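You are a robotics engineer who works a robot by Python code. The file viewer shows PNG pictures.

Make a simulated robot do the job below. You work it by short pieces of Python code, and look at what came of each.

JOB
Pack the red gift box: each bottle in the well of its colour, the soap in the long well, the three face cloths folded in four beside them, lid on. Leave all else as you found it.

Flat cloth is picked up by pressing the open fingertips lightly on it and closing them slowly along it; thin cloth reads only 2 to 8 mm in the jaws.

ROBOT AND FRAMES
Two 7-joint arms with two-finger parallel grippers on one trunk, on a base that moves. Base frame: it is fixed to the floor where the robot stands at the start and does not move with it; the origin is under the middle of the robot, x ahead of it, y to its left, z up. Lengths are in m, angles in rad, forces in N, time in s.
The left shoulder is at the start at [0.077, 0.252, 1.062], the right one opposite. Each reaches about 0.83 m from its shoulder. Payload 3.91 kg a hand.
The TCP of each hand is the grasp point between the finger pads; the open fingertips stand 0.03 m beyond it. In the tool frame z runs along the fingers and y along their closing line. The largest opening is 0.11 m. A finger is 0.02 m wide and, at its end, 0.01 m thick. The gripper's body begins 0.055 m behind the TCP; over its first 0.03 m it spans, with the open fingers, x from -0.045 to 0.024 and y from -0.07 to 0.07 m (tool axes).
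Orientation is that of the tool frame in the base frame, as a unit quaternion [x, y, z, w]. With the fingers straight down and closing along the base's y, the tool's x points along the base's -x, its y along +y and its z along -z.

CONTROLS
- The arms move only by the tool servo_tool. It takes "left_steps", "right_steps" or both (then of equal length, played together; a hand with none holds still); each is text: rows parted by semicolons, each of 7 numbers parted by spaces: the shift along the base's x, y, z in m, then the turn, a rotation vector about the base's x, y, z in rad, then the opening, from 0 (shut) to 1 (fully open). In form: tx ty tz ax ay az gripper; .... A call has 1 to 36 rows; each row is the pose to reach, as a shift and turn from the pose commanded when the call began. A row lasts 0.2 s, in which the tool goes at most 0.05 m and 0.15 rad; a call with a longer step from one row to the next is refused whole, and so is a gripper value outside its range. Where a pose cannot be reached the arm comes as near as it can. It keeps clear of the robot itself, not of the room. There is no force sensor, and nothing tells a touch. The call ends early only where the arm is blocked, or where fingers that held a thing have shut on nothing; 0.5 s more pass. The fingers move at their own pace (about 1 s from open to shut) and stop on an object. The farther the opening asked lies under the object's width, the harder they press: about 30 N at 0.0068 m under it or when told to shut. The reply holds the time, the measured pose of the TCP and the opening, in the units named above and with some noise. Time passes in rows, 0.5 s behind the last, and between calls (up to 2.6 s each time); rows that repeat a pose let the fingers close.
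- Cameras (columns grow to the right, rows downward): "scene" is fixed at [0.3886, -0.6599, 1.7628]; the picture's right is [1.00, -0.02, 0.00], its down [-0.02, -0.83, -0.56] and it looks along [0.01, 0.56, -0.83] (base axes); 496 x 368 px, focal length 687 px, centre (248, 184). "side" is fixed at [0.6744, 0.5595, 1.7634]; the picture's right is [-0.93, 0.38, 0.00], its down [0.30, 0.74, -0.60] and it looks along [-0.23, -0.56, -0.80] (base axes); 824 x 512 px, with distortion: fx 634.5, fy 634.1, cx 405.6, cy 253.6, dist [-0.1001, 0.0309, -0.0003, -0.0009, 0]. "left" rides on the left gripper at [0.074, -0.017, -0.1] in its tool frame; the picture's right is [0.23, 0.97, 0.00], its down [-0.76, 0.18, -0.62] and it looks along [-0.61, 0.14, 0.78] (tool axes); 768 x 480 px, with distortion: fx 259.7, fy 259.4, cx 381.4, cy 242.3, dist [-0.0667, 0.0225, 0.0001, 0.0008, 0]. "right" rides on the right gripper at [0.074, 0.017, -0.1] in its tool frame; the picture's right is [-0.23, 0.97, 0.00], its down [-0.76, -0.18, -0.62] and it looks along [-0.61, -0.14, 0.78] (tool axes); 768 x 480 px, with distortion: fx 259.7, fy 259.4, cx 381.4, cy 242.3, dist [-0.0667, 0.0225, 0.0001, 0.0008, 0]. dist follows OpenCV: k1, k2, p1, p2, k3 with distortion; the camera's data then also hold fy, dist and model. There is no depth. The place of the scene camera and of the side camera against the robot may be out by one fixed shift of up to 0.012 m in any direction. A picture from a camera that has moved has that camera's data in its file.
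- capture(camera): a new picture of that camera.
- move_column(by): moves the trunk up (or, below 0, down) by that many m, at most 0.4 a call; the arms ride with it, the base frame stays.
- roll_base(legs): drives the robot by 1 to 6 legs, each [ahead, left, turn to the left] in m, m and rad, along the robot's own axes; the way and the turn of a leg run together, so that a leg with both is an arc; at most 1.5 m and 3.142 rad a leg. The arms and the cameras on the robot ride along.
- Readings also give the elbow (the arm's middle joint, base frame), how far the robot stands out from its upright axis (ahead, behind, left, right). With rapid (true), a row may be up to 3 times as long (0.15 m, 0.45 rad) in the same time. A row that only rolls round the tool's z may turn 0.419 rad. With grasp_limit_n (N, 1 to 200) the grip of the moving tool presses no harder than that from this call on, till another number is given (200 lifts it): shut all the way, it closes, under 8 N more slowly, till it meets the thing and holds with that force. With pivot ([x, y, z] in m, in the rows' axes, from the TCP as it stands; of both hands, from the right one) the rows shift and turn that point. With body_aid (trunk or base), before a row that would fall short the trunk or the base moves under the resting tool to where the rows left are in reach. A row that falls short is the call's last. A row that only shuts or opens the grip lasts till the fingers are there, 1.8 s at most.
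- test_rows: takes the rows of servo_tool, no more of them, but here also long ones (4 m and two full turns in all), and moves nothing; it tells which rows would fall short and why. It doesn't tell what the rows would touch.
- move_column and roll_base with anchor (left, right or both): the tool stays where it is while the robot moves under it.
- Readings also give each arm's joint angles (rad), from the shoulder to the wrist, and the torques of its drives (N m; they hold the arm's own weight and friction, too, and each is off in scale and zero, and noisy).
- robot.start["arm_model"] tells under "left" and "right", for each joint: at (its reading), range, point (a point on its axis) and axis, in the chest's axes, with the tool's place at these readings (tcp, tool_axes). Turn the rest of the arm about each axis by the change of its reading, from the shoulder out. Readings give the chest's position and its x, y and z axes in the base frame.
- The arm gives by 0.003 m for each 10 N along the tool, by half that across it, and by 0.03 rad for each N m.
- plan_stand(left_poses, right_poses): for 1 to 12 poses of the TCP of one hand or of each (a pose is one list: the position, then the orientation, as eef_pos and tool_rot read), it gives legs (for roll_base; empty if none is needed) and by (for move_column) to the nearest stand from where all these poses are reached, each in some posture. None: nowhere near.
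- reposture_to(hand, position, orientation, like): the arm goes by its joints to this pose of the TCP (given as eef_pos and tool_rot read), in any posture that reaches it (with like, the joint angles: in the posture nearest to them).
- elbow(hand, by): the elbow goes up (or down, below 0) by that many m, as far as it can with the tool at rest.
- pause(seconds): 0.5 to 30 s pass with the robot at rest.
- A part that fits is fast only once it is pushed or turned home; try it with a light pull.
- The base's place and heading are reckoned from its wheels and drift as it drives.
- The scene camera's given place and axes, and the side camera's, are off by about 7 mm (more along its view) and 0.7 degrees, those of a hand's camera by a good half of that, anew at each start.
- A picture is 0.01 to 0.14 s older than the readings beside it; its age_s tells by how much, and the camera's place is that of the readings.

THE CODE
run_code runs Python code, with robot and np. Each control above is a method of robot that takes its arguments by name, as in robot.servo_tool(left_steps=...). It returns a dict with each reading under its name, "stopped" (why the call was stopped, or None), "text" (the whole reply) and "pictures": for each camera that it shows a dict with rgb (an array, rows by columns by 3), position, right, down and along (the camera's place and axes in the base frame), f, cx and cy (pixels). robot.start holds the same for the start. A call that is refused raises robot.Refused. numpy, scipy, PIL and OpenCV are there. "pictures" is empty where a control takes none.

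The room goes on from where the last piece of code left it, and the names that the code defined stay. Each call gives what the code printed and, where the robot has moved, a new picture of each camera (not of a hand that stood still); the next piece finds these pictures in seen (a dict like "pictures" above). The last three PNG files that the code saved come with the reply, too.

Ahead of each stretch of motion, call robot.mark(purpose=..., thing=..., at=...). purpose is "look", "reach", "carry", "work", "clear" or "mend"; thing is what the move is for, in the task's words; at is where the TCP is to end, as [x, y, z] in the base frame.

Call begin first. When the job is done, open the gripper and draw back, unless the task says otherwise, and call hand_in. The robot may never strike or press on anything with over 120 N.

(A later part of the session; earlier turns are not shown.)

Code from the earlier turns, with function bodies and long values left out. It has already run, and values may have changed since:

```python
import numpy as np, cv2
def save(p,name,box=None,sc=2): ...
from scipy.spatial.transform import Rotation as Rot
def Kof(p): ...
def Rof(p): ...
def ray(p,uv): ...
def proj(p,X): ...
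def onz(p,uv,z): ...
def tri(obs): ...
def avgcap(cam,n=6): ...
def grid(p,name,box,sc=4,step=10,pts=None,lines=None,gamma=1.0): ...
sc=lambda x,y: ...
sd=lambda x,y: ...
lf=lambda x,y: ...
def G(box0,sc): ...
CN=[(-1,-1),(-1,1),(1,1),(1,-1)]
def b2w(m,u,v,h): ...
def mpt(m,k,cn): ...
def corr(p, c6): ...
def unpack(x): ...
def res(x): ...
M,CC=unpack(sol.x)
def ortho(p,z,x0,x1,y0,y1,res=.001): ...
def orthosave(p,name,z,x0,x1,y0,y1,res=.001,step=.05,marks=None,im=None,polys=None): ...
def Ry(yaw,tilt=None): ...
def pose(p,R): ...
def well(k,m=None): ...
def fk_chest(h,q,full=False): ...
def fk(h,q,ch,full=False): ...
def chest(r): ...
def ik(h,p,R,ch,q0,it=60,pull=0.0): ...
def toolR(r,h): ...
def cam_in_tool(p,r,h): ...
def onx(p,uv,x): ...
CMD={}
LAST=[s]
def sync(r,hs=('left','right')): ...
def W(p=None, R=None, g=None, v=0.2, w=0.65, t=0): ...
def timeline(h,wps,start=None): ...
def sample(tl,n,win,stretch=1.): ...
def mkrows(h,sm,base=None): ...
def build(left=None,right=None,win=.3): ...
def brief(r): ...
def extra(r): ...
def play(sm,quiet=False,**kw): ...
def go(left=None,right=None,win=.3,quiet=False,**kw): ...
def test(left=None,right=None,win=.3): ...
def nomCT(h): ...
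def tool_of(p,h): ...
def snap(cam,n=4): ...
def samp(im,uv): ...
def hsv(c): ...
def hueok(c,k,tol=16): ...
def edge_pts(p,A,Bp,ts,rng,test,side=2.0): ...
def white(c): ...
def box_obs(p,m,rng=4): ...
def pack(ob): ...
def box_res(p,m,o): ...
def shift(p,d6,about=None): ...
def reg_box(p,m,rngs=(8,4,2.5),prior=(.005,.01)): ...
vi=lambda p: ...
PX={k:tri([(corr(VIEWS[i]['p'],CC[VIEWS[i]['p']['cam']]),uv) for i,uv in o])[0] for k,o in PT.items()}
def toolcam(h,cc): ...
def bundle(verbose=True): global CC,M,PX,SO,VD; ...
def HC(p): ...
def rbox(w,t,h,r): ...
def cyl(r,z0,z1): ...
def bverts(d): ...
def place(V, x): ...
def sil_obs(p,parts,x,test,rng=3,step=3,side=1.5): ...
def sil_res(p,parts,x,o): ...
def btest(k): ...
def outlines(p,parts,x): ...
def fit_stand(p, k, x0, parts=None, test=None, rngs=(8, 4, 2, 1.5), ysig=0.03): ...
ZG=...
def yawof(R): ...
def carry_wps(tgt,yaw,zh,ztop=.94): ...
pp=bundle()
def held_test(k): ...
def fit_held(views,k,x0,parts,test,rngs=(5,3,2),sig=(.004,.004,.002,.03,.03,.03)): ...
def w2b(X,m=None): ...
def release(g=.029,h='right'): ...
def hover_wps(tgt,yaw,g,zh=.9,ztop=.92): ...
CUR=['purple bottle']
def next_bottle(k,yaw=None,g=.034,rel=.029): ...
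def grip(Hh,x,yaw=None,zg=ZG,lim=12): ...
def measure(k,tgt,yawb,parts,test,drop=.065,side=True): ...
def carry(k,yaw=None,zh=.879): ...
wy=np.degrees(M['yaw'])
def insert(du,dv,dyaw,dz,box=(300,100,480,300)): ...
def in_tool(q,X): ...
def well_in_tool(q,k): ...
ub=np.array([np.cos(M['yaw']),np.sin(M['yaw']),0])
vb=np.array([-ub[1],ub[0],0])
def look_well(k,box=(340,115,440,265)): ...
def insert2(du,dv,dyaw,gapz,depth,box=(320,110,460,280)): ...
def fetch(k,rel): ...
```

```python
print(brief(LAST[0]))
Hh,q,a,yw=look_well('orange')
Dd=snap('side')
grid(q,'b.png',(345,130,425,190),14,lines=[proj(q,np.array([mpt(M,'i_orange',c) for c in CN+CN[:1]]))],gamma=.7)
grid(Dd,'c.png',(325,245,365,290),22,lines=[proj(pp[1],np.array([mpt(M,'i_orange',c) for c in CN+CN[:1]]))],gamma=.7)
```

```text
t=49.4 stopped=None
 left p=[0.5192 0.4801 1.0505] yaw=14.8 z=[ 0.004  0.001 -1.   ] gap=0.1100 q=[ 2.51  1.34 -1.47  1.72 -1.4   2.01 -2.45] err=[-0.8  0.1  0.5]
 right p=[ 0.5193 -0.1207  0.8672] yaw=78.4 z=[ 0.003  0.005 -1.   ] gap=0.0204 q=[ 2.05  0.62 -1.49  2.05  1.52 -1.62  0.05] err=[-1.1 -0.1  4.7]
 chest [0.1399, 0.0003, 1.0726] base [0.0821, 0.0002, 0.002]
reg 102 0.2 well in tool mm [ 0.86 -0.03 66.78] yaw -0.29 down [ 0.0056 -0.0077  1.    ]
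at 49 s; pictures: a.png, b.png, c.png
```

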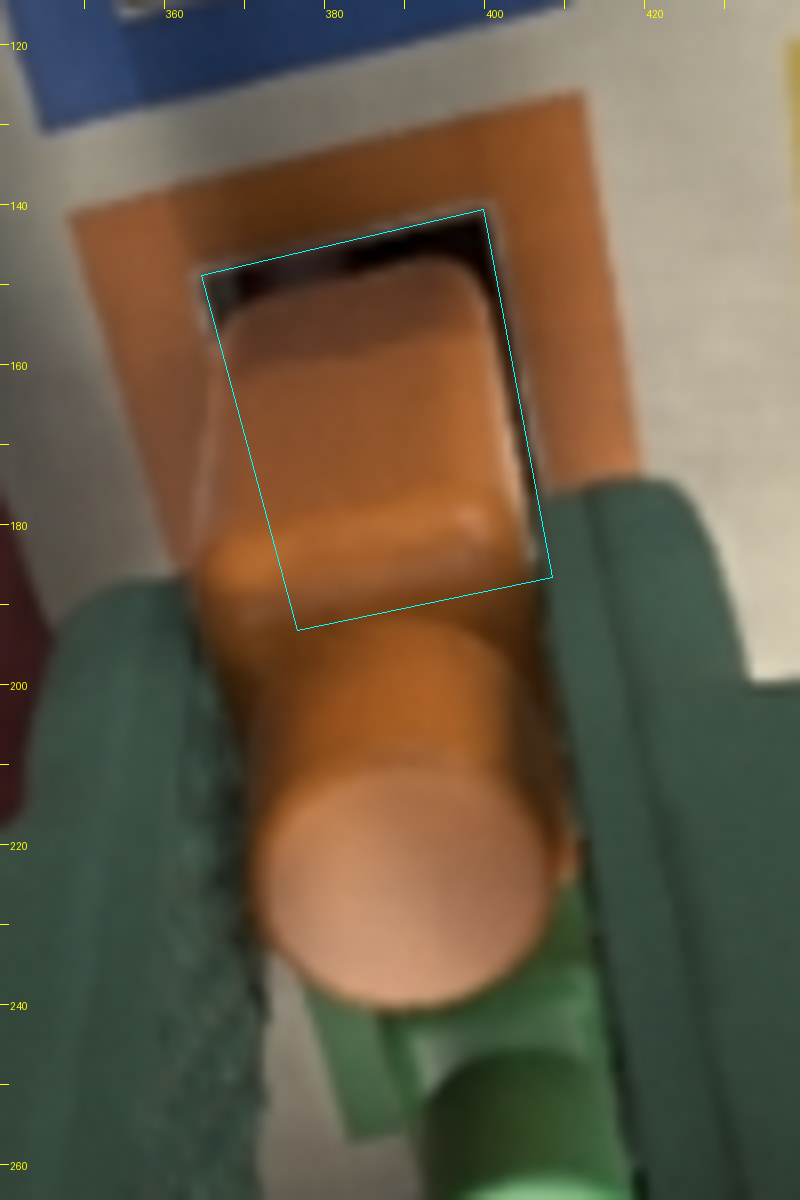

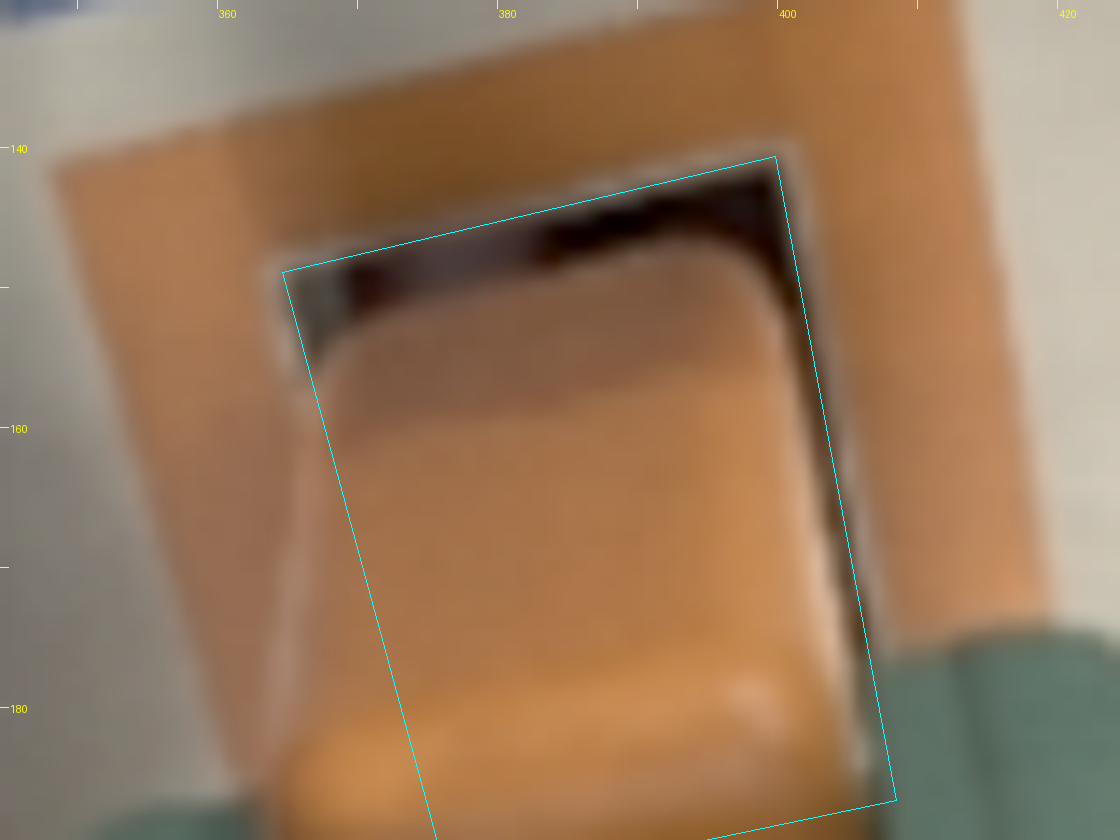

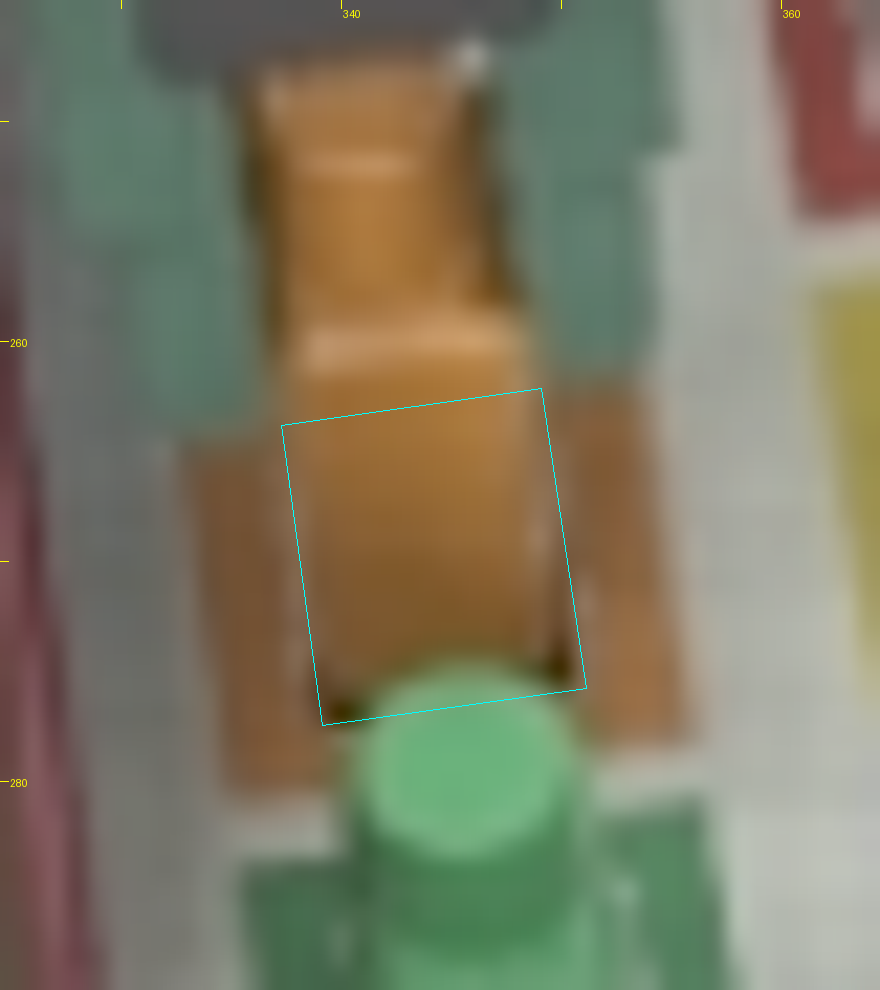

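```python
robot.mark(purpose='mend',thing='orange bottle',at=[.520,-.1216,.846])
p0=CMD['right'][0].copy(); d=-.0011*vb-.0002*ub
r=go(right=[W(p0+[0,0,.006]+d*.6,v=.03),W(p0+[0,0,.006]+d,t=.2),W(p0+d,v=.03)],win=.1,quiet=True)
e=r['right_eef_pos'][2]-CMD['right'][0][2]; print('short',e)
if e<.0016: r=go(right=[W(p0+d-[0,0,.0165],v=.05)],win=.2)
Hh,q,a,yw=look_well('orange')
```

```text
short 0.00019999999999997797
t=51.4 stopped=None
 left p=[0.5197 0.48   1.0504] yaw=14.8 z=[ 0.004  0.001 -1.   ] gap=0.1100 q=[ 2.51  1.34 -1.47  1.72 -1.4   2.01 -2.45] err=[-0.3 -0.   0.4]
 right p=[ 0.5195 -0.1214  0.846 ] yaw=78.2 z=[-0.001  0.002 -1.   ] gap=0.0203 q=[ 2.01  0.62 -1.52  2.04  1.48 -1.6   0.05] err=[-0.5  0.2 -0. ]
 chest [0.1407, 0.0002, 1.0725] base [0.0821, 0.0002, 0.002] []
reg 89 0.25 well in tool mm [-0.34  0.35 45.51] yaw -0.22 down [-0.0001 -0.0117  0.9999]
at 51 s; pictures: scene, right, side, a.png
```

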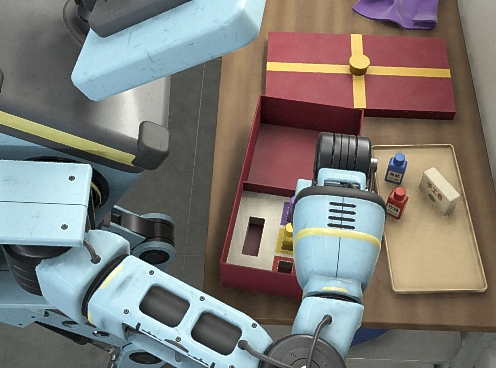

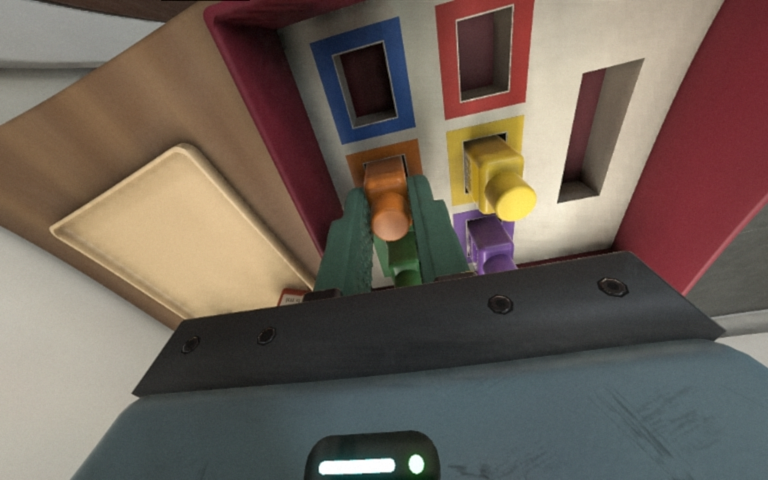

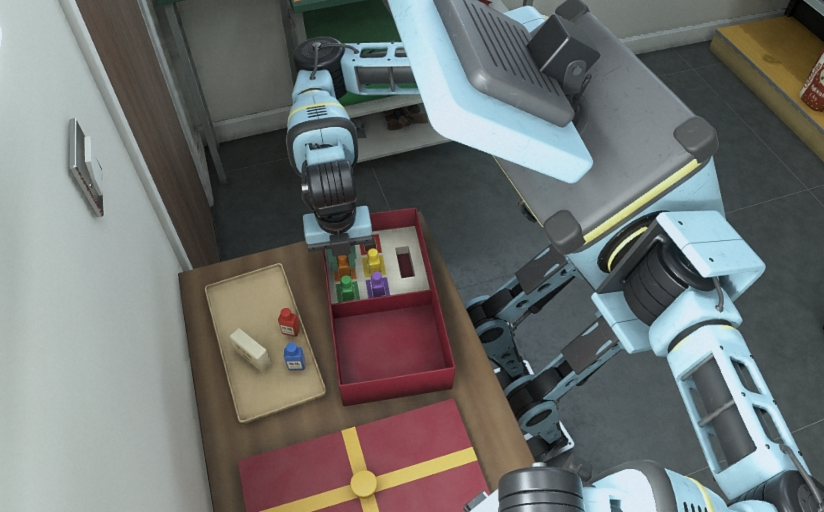

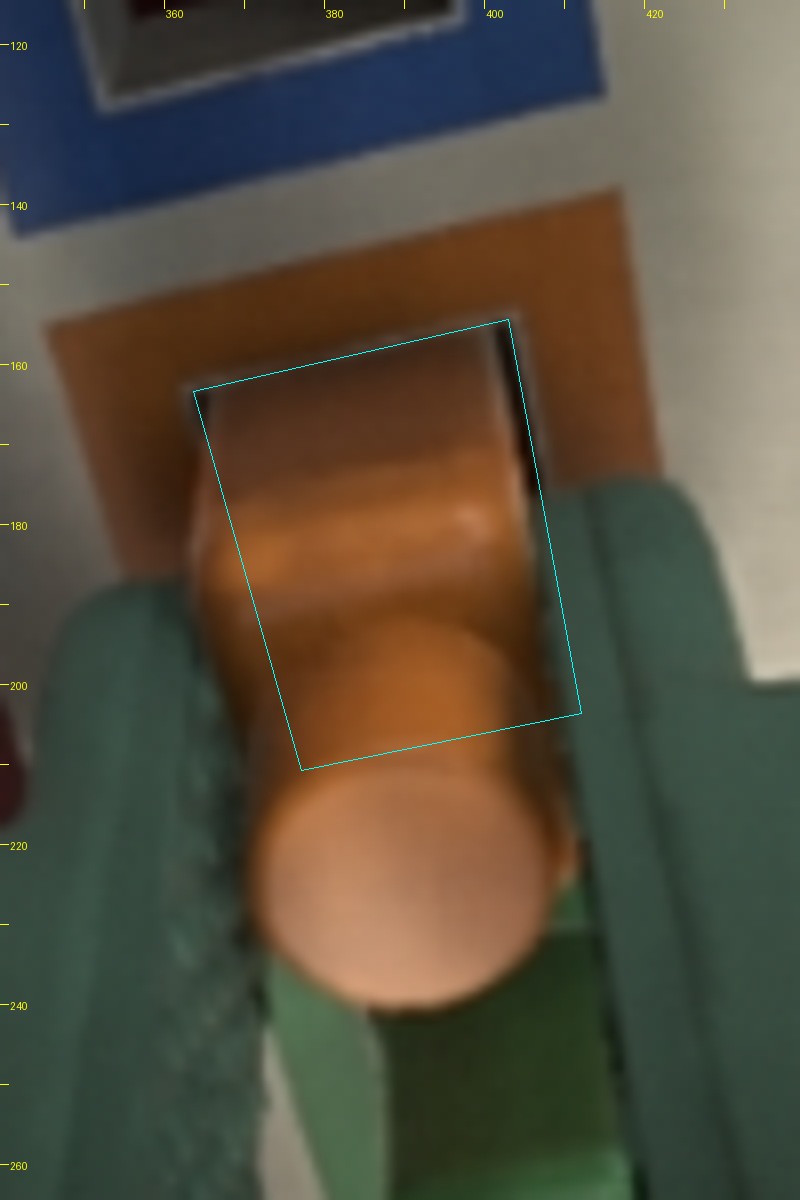

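```python
OFFW=np.array([-.0004,.0008,0])
def fetch(k,rel):
    Hh,x=next_bottle(k,rel=rel)
    import shutil; shutil.copy('a.png','c.png')
    if np.linalg.norm(x[:2]-Hh['tcp'][:2])>.004: print('check'); return None
    grip(Hh,x)
    t=well(k)+OFFW
    robot.mark(purpose='carry',thing=CUR[0],at=[float(t[0]),float(t[1]),ZG])
    r=go(right=carry_wps(t,78.3,.873))
    return look_well(k)
out=fetch('blue',.027)
grid(out[0],'b.png',(345,130,425,190),14,lines=[proj(out[1],np.array([mpt(M,'i_blue',c) for c in CN+CN[:1]]))],gamma=.7)
```

```text
t=55.7 stopped=None
 left p=[0.5198 0.4798 1.0504] yaw=14.8 z=[ 0.004  0.001 -1.   ] gap=0.1100 q=[ 2.51  1.34 -1.47  1.72 -1.4   2.02 -2.45] err=[-0.2 -0.2  0.4]
 right p=[0.6602 0.0198 0.8997] yaw=-23.5 z=[-0.002  0.002 -1.   ] gap=0.0333 q=[ 2.14  0.04 -1.49  1.13  1.55 -1.65  1.5 ] err=[-0.8 -0.4 -0.3]
 chest [0.1411, 0.0001, 1.0714] base [0.0821, 0.0002, 0.002] []
blue [ 0.6602  0.0209  0.7795  0.      0.     -0.3909] -22.399533497159467 30 0.25583328773554764 vs tcp [-0.      0.0009]
gap 0.0204
t=62.1 stopped=None
 left p=[0.5198 0.4799 1.0502] yaw=14.8 z=[ 0.004  0.001 -1.   ] gap=0.1100 q=[ 2.51  1.34 -1.47  1.72 -1.4   2.01 -2.45] err=[-0.2 -0.1  0.2]
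 right p=[ 0.5084 -0.1727  0.8732] yaw=78.2 z=[-0.    -0.003 -1.   ] gap=0.0203 q=[ 2.04  0.78 -1.46  2.14  1.54 -1.65 -0.01] err=[-0.5 -0.3  0.2]
 chest [0.1408, 0.0002, 1.0732] base [0.0821, 0.0002, 0.002] []
reg 64 0.15 well in tool mm [-0.91  0.06 72.23] yaw -0.14 down [-0.0021 -0.0095  1.    ]
at 62 s; pictures: scene, right, side, c.png, a.png, b.png
```

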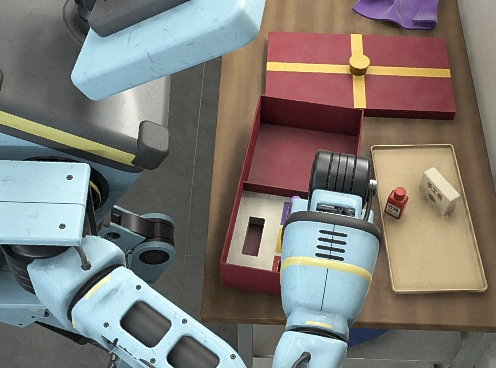

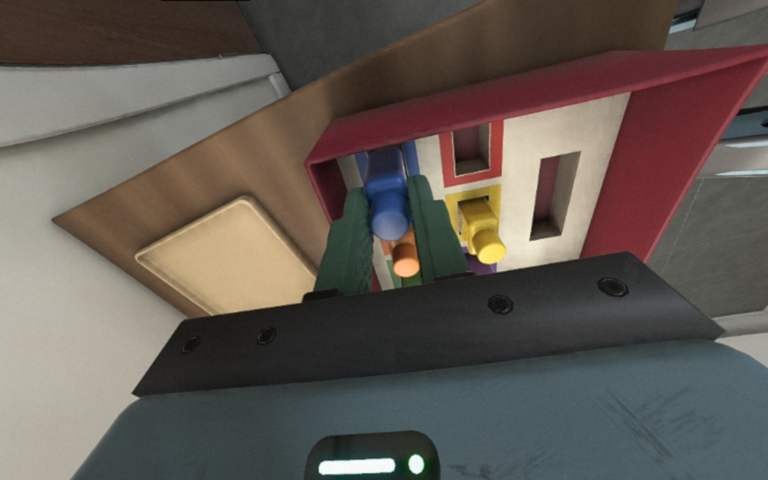

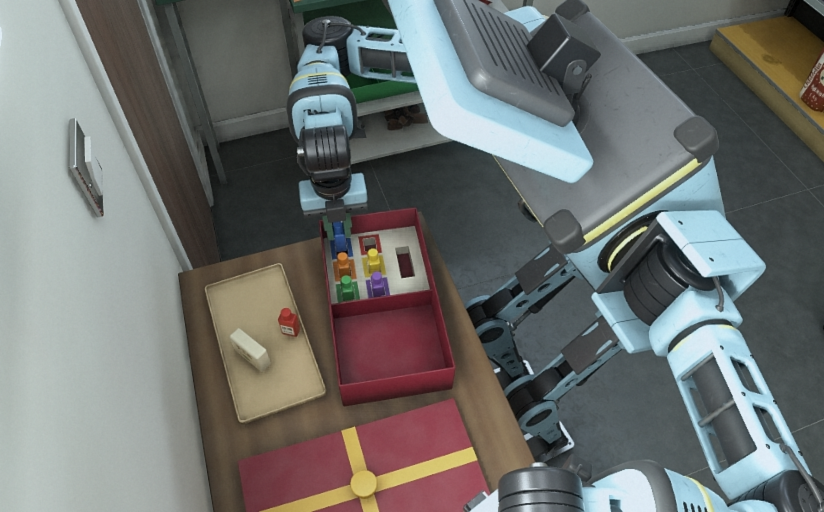

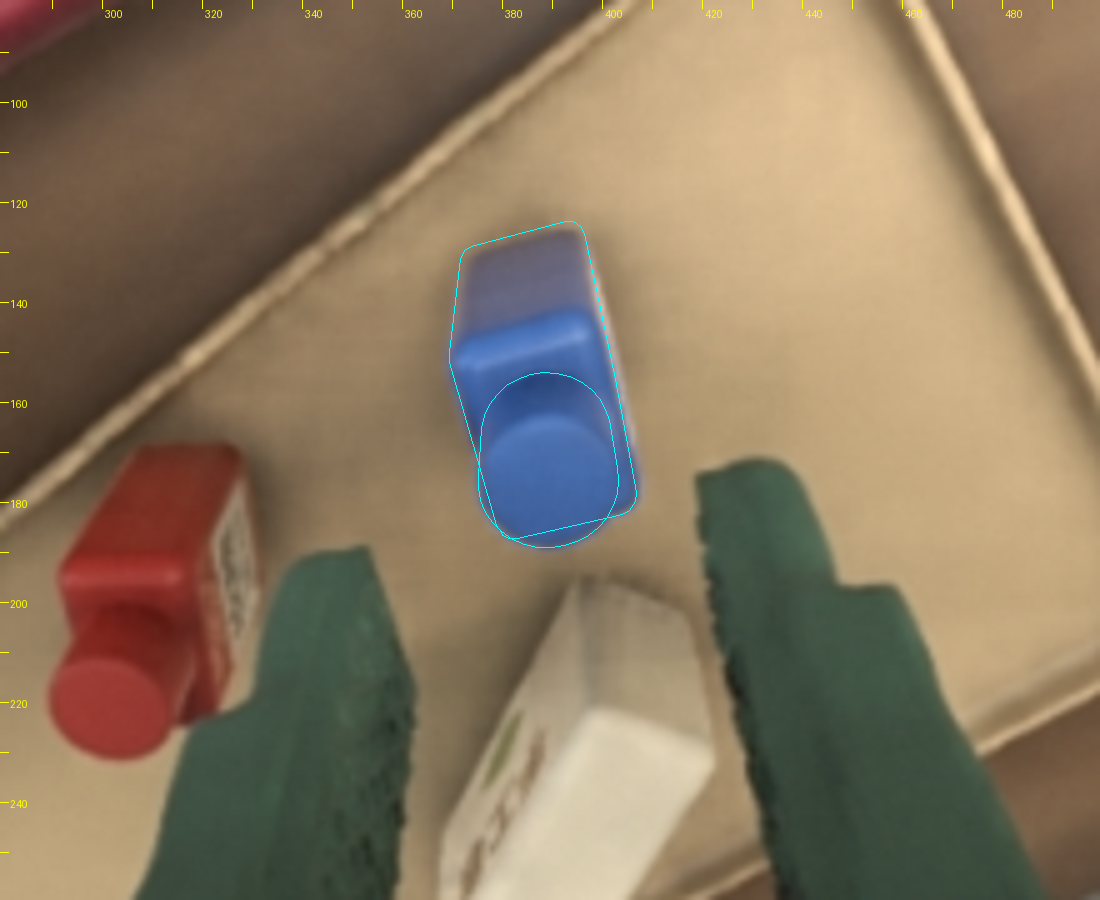

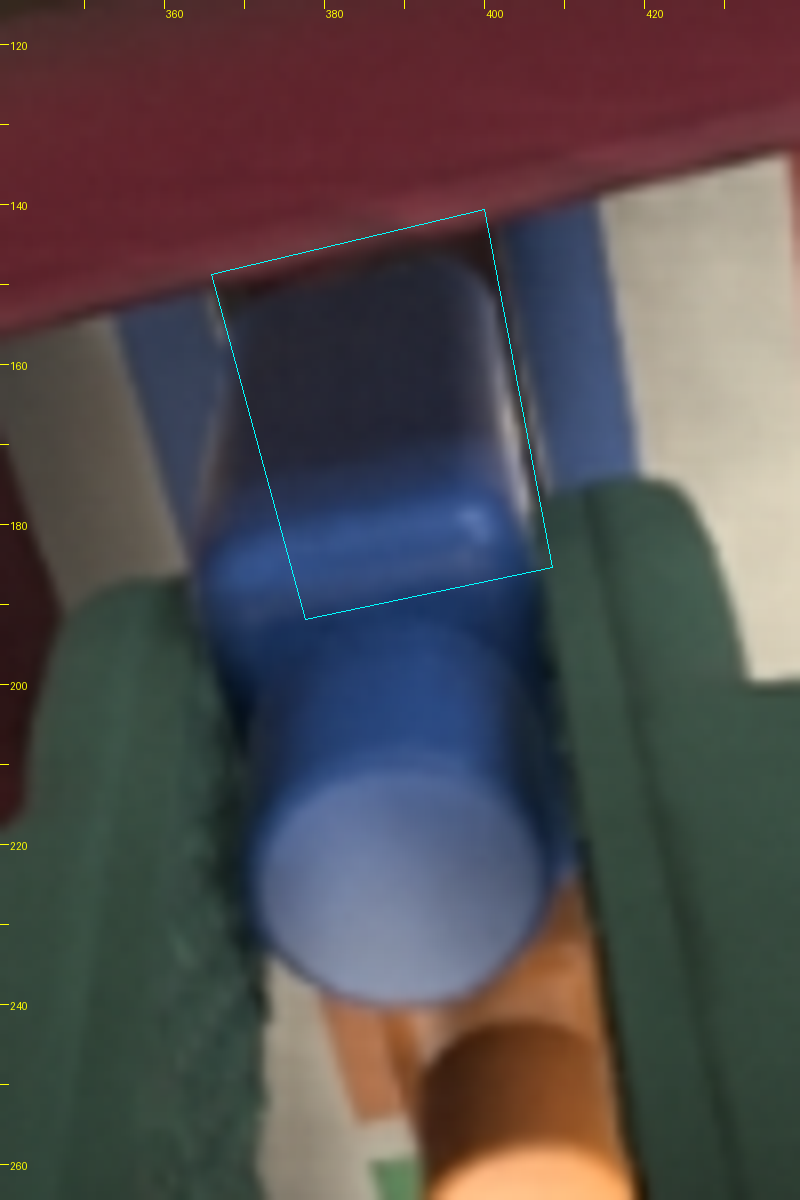

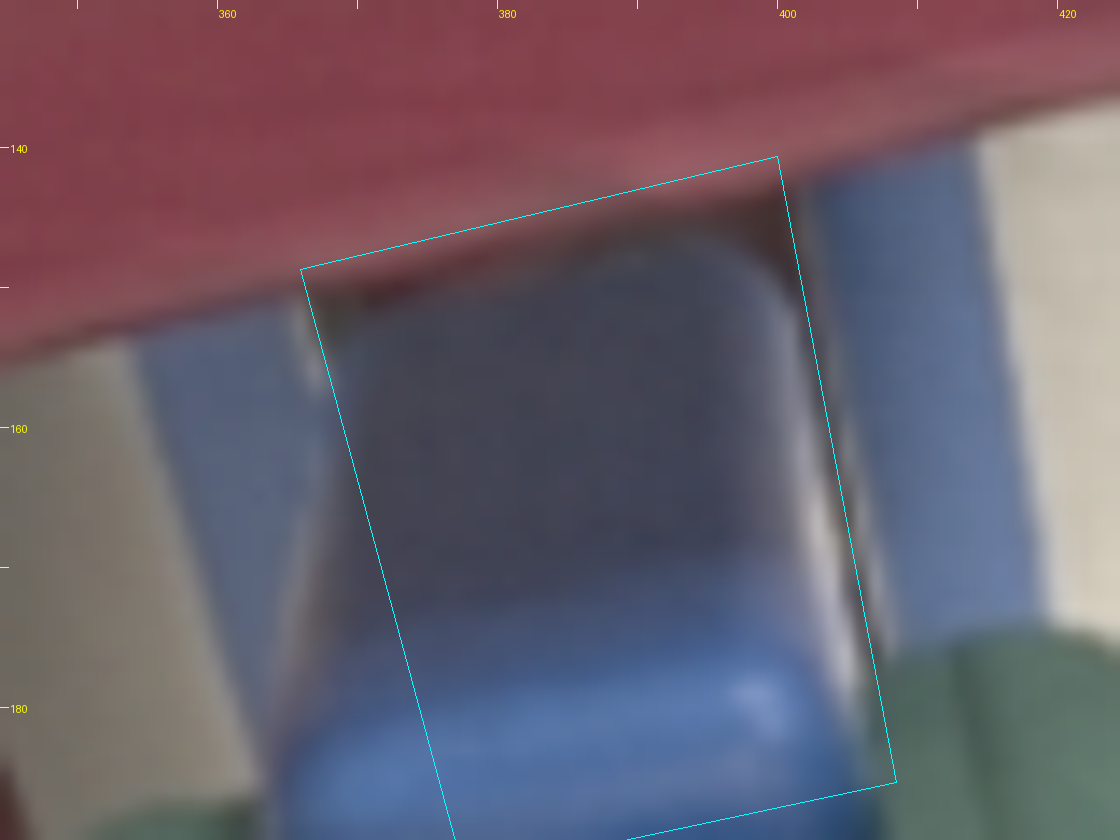

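```python
Hh=insert2(0,.0003,0,.006,.021)
```

```text
short by 0.3
t=64.0 stopped=None
 left p=[0.5197 0.48   1.0504] yaw=14.8 z=[ 0.004  0.001 -1.   ] gap=0.1100 q=[ 2.51  1.34 -1.47  1.72 -1.4   2.01 -2.45] err=[-0.3 -0.   0.4]
 right p=[ 0.5089 -0.1716  0.8461] yaw=78.2 z=[-0.    -0.003 -1.   ] gap=0.0203 q=[ 1.99  0.78 -1.49  2.13  1.47 -1.61 -0.02] err=[-0.1  0.5  0.1]
 chest [0.1407, 0.0003, 1.0732] base [0.0821, 0.0002, 0.002] []
at 64 s; pictures: scene, right, side, a.png
```

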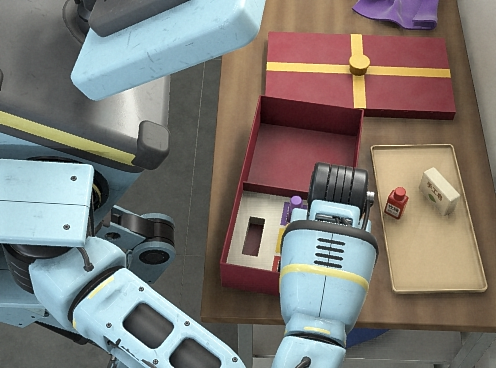

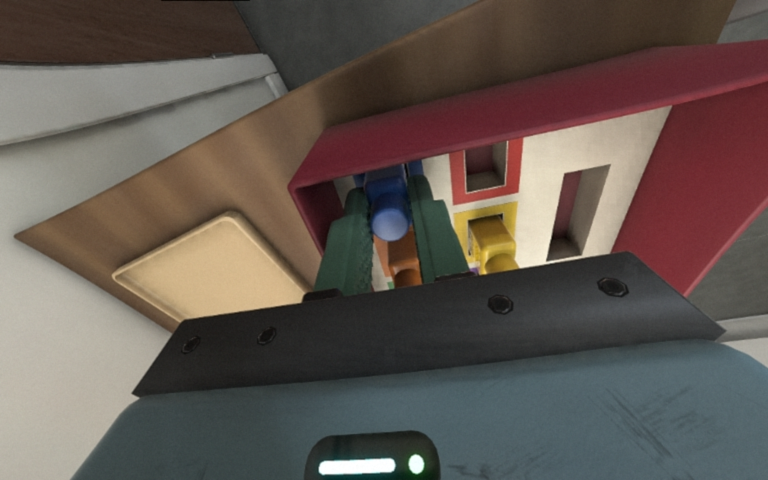

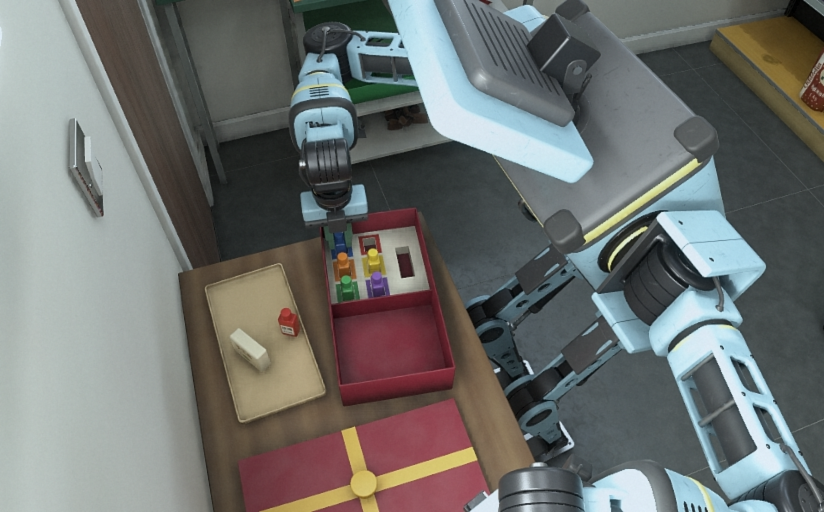

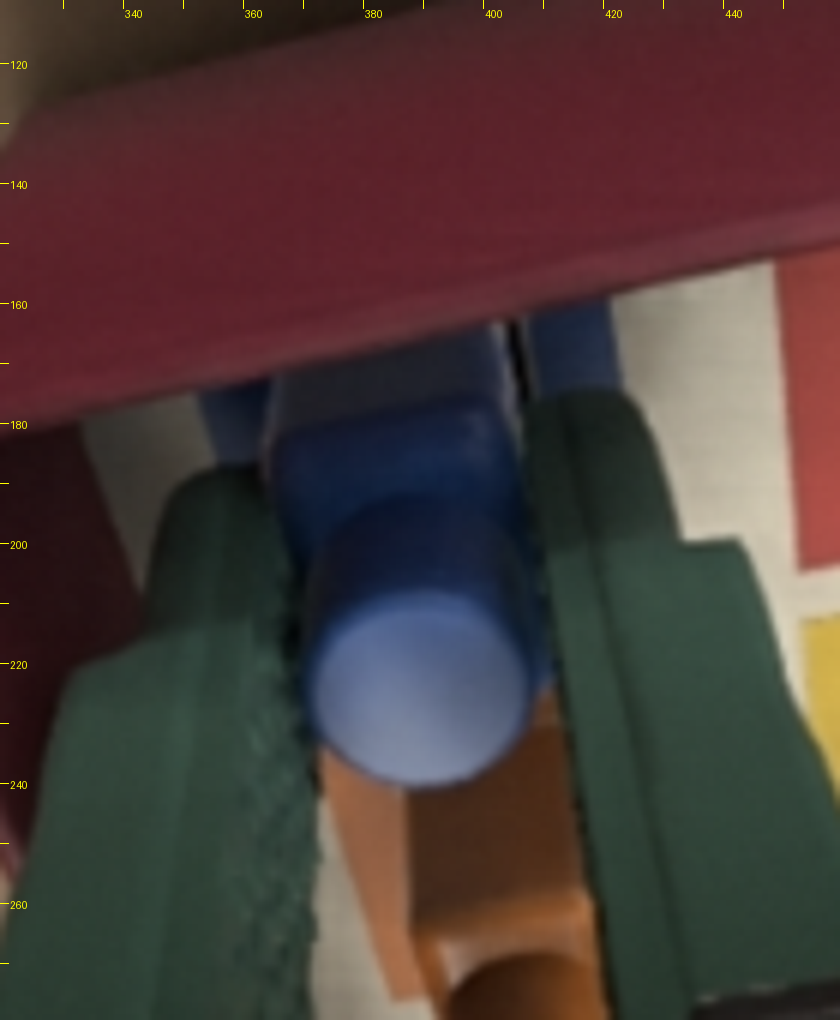

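```python
OFFW=np.array([-.0008,.001,0])
out=fetch('red',.027)
grid(out[0],'b.png',(345,130,425,190),14,lines=[proj(out[1],np.array([mpt(M,'i_red',c) for c in CN+CN[:1]]))],gamma=.7)
```

```text
t=69.0 stopped=None
 left p=[0.5197 0.4799 1.0503] yaw=14.8 z=[ 0.004  0.001 -1.   ] gap=0.1100 q=[ 2.51  1.34 -1.47  1.72 -1.4   2.01 -2.45] err=[-0.3 -0.1  0.3]
 right p=[ 0.6497 -0.0473  0.9004] yaw=-35.5 z=[ 0.001 -0.003 -1.   ] gap=0.0333 q=[ 2.14  0.26 -1.49  1.37  1.55 -1.66  1.73] err=[-0.3  0.2  0.4]
 chest [0.1408, 0.0003, 1.073] base [0.0821, 0.0002, 0.002] []
red [ 0.6493 -0.0477  0.7795  0.      0.     -0.6301] -36.09958535614263 33 0.25128637204217463 vs tcp [-0.0004 -0.0002]
gap 0.0203
t=76.1 stopped=None
 left p=[0.5197 0.48   1.0504] yaw=14.8 z=[ 0.004  0.001 -1.   ] gap=0.1100 q=[ 2.51  1.34 -1.47  1.72 -1.4   2.01 -2.45] err=[-0.3 -0.   0.4]
 right p=[ 0.4538 -0.1603  0.8725] yaw=78.4 z=[ 0.001 -0.002 -1.   ] gap=0.0203 q=[ 2.    0.78 -1.43  2.33  1.54 -1.67  0.17] err=[-0.8  0.1 -0.5]
 chest [0.1406, 0.0003, 1.0718] base [0.0821, 0.0002, 0.002] []
reg 54 0.13 well in tool mm [-0.95 -0.15 71.78] yaw -0.29 down [-0.0043 -0.0068  1.    ]
at 76 s; pictures: scene, right, side, c.png, a.png, b.png
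```

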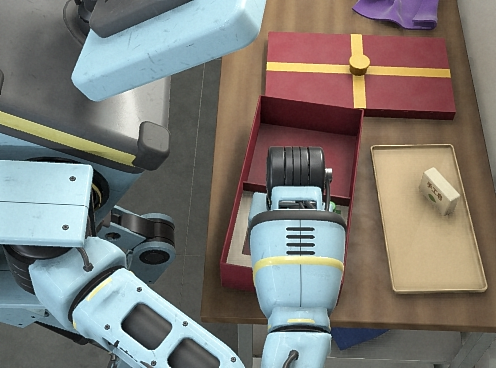

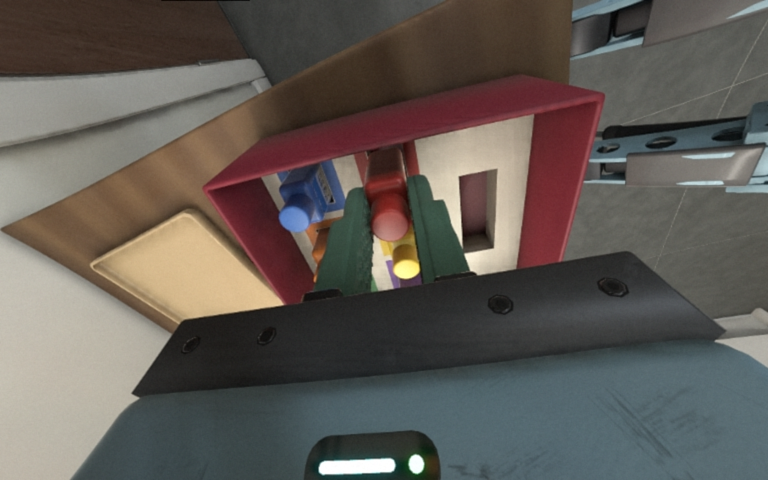

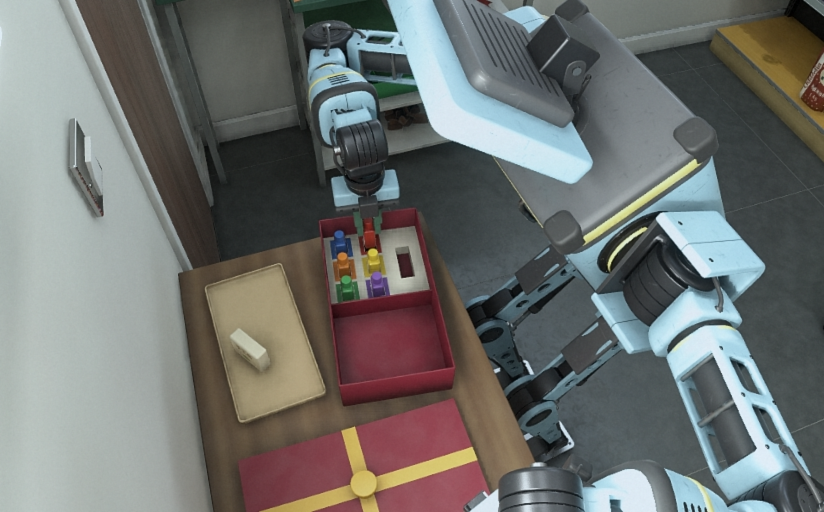

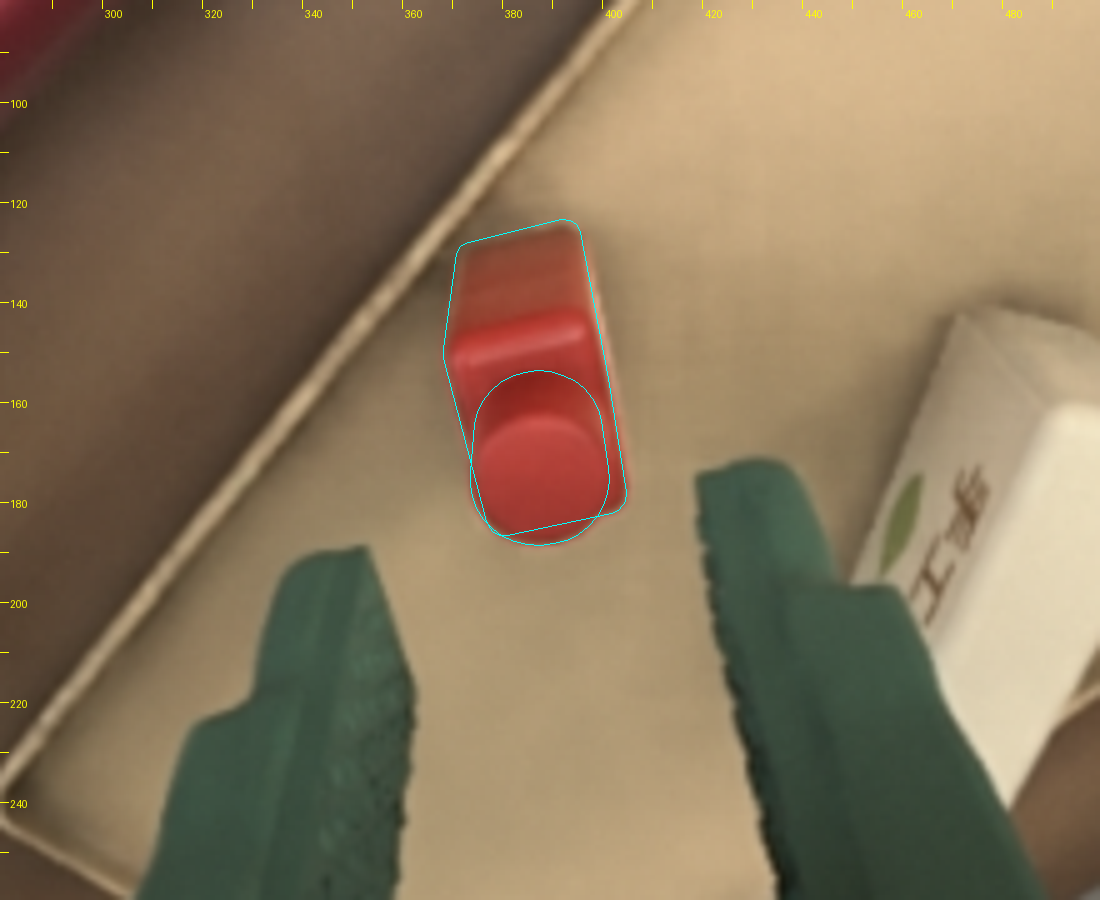

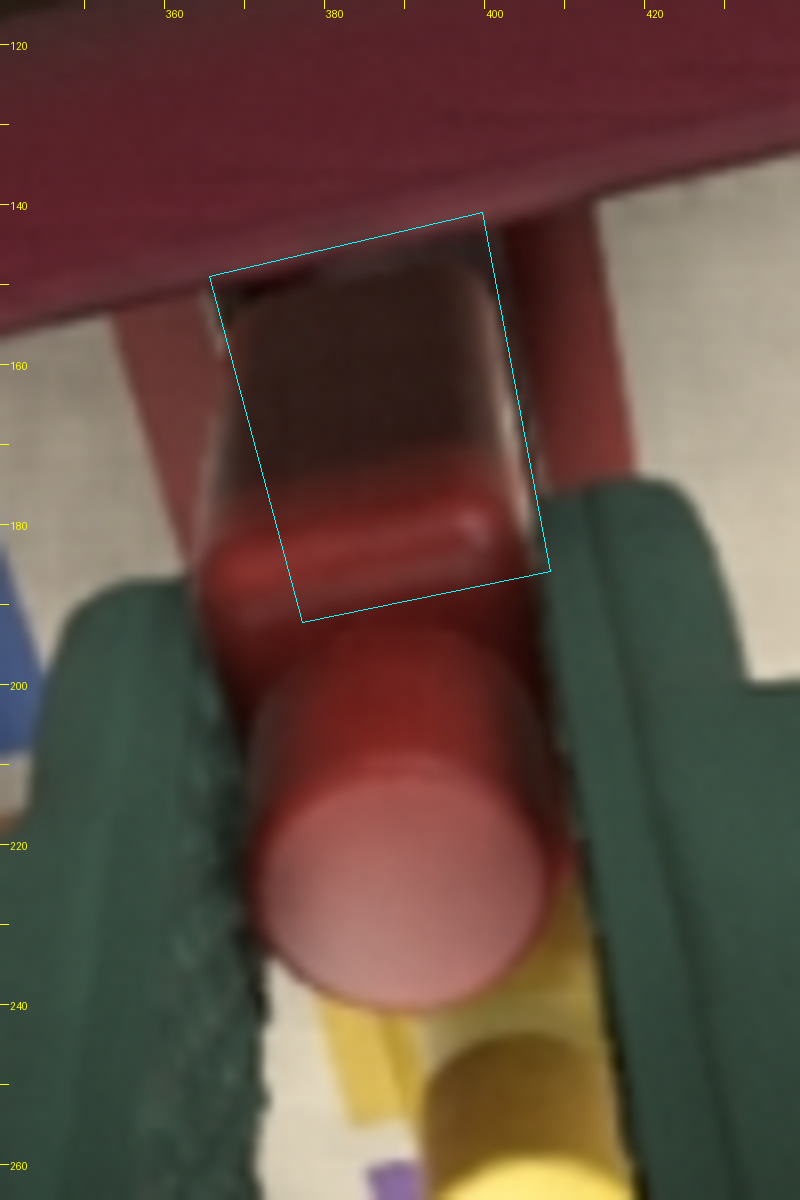

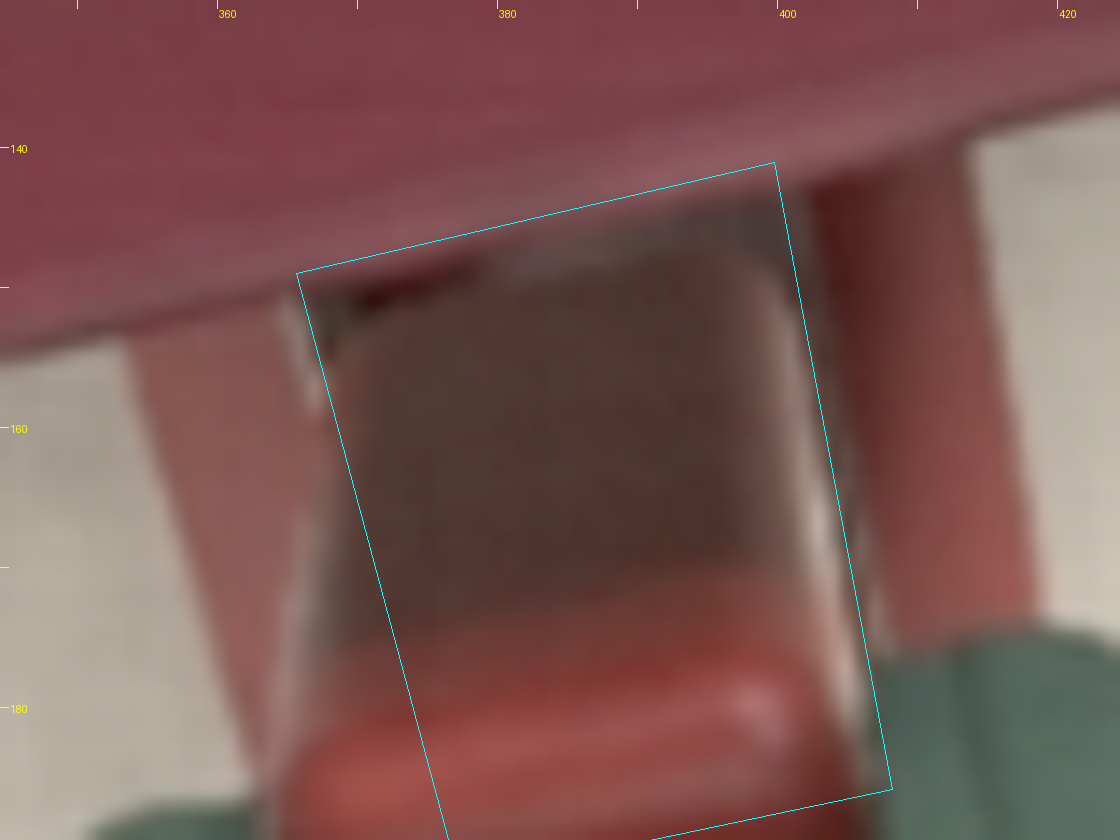

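```python
Hh=insert2(0.0001,0,0,.0055,.021)
sp=np.array([PX['soap%d'%i] for i in range(4)]); sc_=sp.mean(0); syaw=np.degrees(np.arctan2(*(sp[2]+sp[3]-sp[0]-sp[1])[[1,0]]))
sw=b2w(M,M['su'],M['sv'],M['hi']); print(sc_,syaw,sw)
ch=chest(LAST[0]); q0=LAST[0]['right_joint angles']
for nm,p_,y_ in[('pick',[*sc_[:2],.84],syaw),('pick',[*sc_[:2],.84],syaw+180),('put',[*sw[:2],.84],wy+90),('put',[*sw[:2],.84],wy-90),('put',[*sw[:2],.94],wy-90)]:
    qs=np.array(q0); qs[6]+=np.radians(78-y_); print(nm,round(y_),ik('right',np.array(p_),Ry(y_),ch,qs))
```

```text
short by 4.2
[ 0.7251 -0.0229  0.8274] -60.67466010769522 [ 0.4089 -0.098   0.8023]
pick -61 (array([ 2.0408, -0.0068, -1.4756,  0.7913,  1.4374, -1.573 ,  1.8496]), np.float64(7.066064097250819e-06))
pick 119 (array([ 2.041 , -0.0075, -1.4755,  0.7893,  1.4374, -1.5729, -1.2932]), np.float64(7.26049973037062e-06))
put 78 (array([ 1.9438,  0.5581, -1.5071,  2.3702,  1.4311, -1.6595,  0.4421]), np.float64(4.866932125166315e-07))
put -102 (array([ 1.2365,  0.5318, -0.8647,  2.3285,  1.0633, -1.9871,  2.982 ]), np.float64(0.08588319333837448))
put -102 (array([ 2.7056,  0.6183, -1.9303,  2.1988,  2.0781, -1.2645,  2.982 ]), np.float64(0.08742280969482998))
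at 77 s; pictures: scene, right, side, a.png
```

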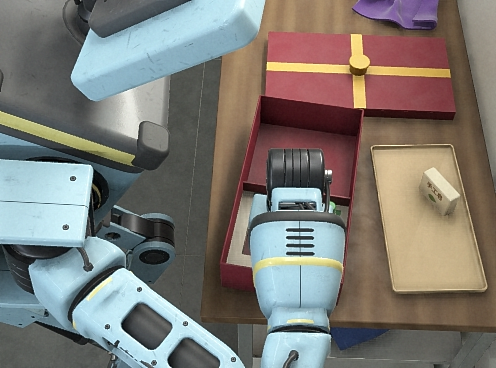

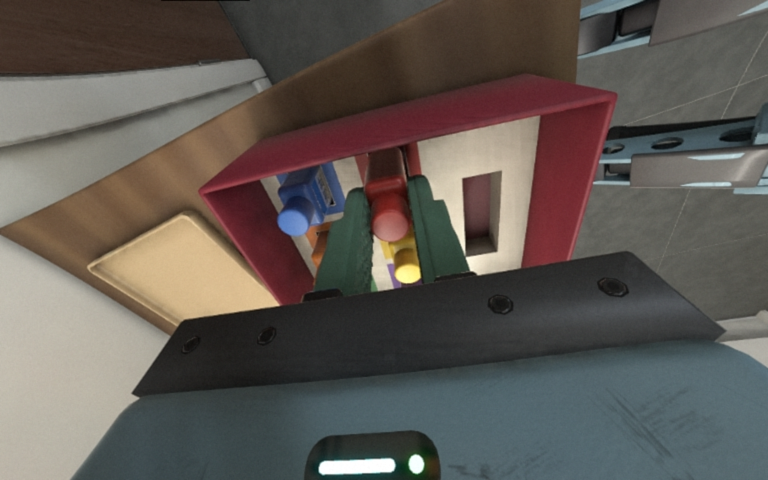

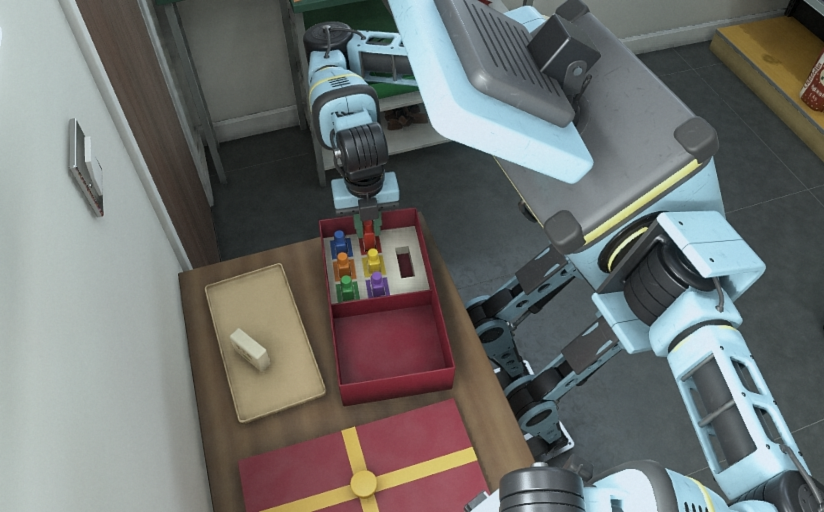

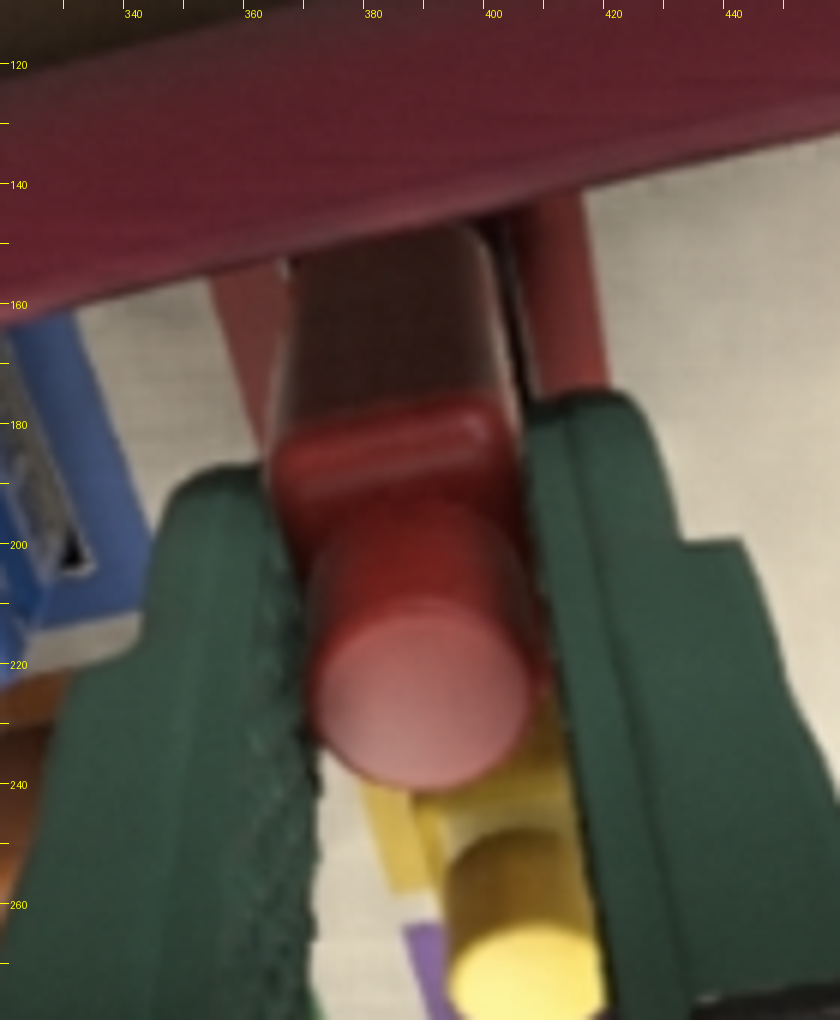

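```python
print(brief(LAST[0]))
Hh,q,a,yw=look_well('red')
Dd=snap('side')
grid(q,'b.png',(345,130,425,190),14,lines=[proj(q,np.array([mpt(M,'i_red',c) for c in CN+CN[:1]]))],gamma=.7)
grid(Dd,'c.png',(350,220,392,265),22,lines=[proj(pp[1],np.array([mpt(M,'i_red',c) for c in CN+CN[:1]]))],gamma=.7)
```

```text
t=76.8 stopped=None
 left p=[0.519  0.4803 1.0507] yaw=14.8 z=[ 0.004  0.001 -1.   ] gap=0.1100 q=[ 2.51  1.34 -1.47  1.72 -1.4   2.01 -2.45] err=[-1.   0.3  0.7]
 right p=[ 0.4546 -0.1596  0.8677] yaw=78.3 z=[ 0.004 -0.002 -1.   ] gap=0.0204 q=[ 2.    0.78 -1.43  2.32  1.52 -1.67  0.17] err=[-0.1  0.8  4.2]
 chest [0.1401, 0.0005, 1.072] base [0.0821, 0.0002, 0.002]
reg 51 0.15 well in tool mm [-0.49  0.96 66.94] yaw -0.26 down [-0.0067 -0.0032  1.    ]
at 77 s; pictures: a.png, b.png, c.png
```

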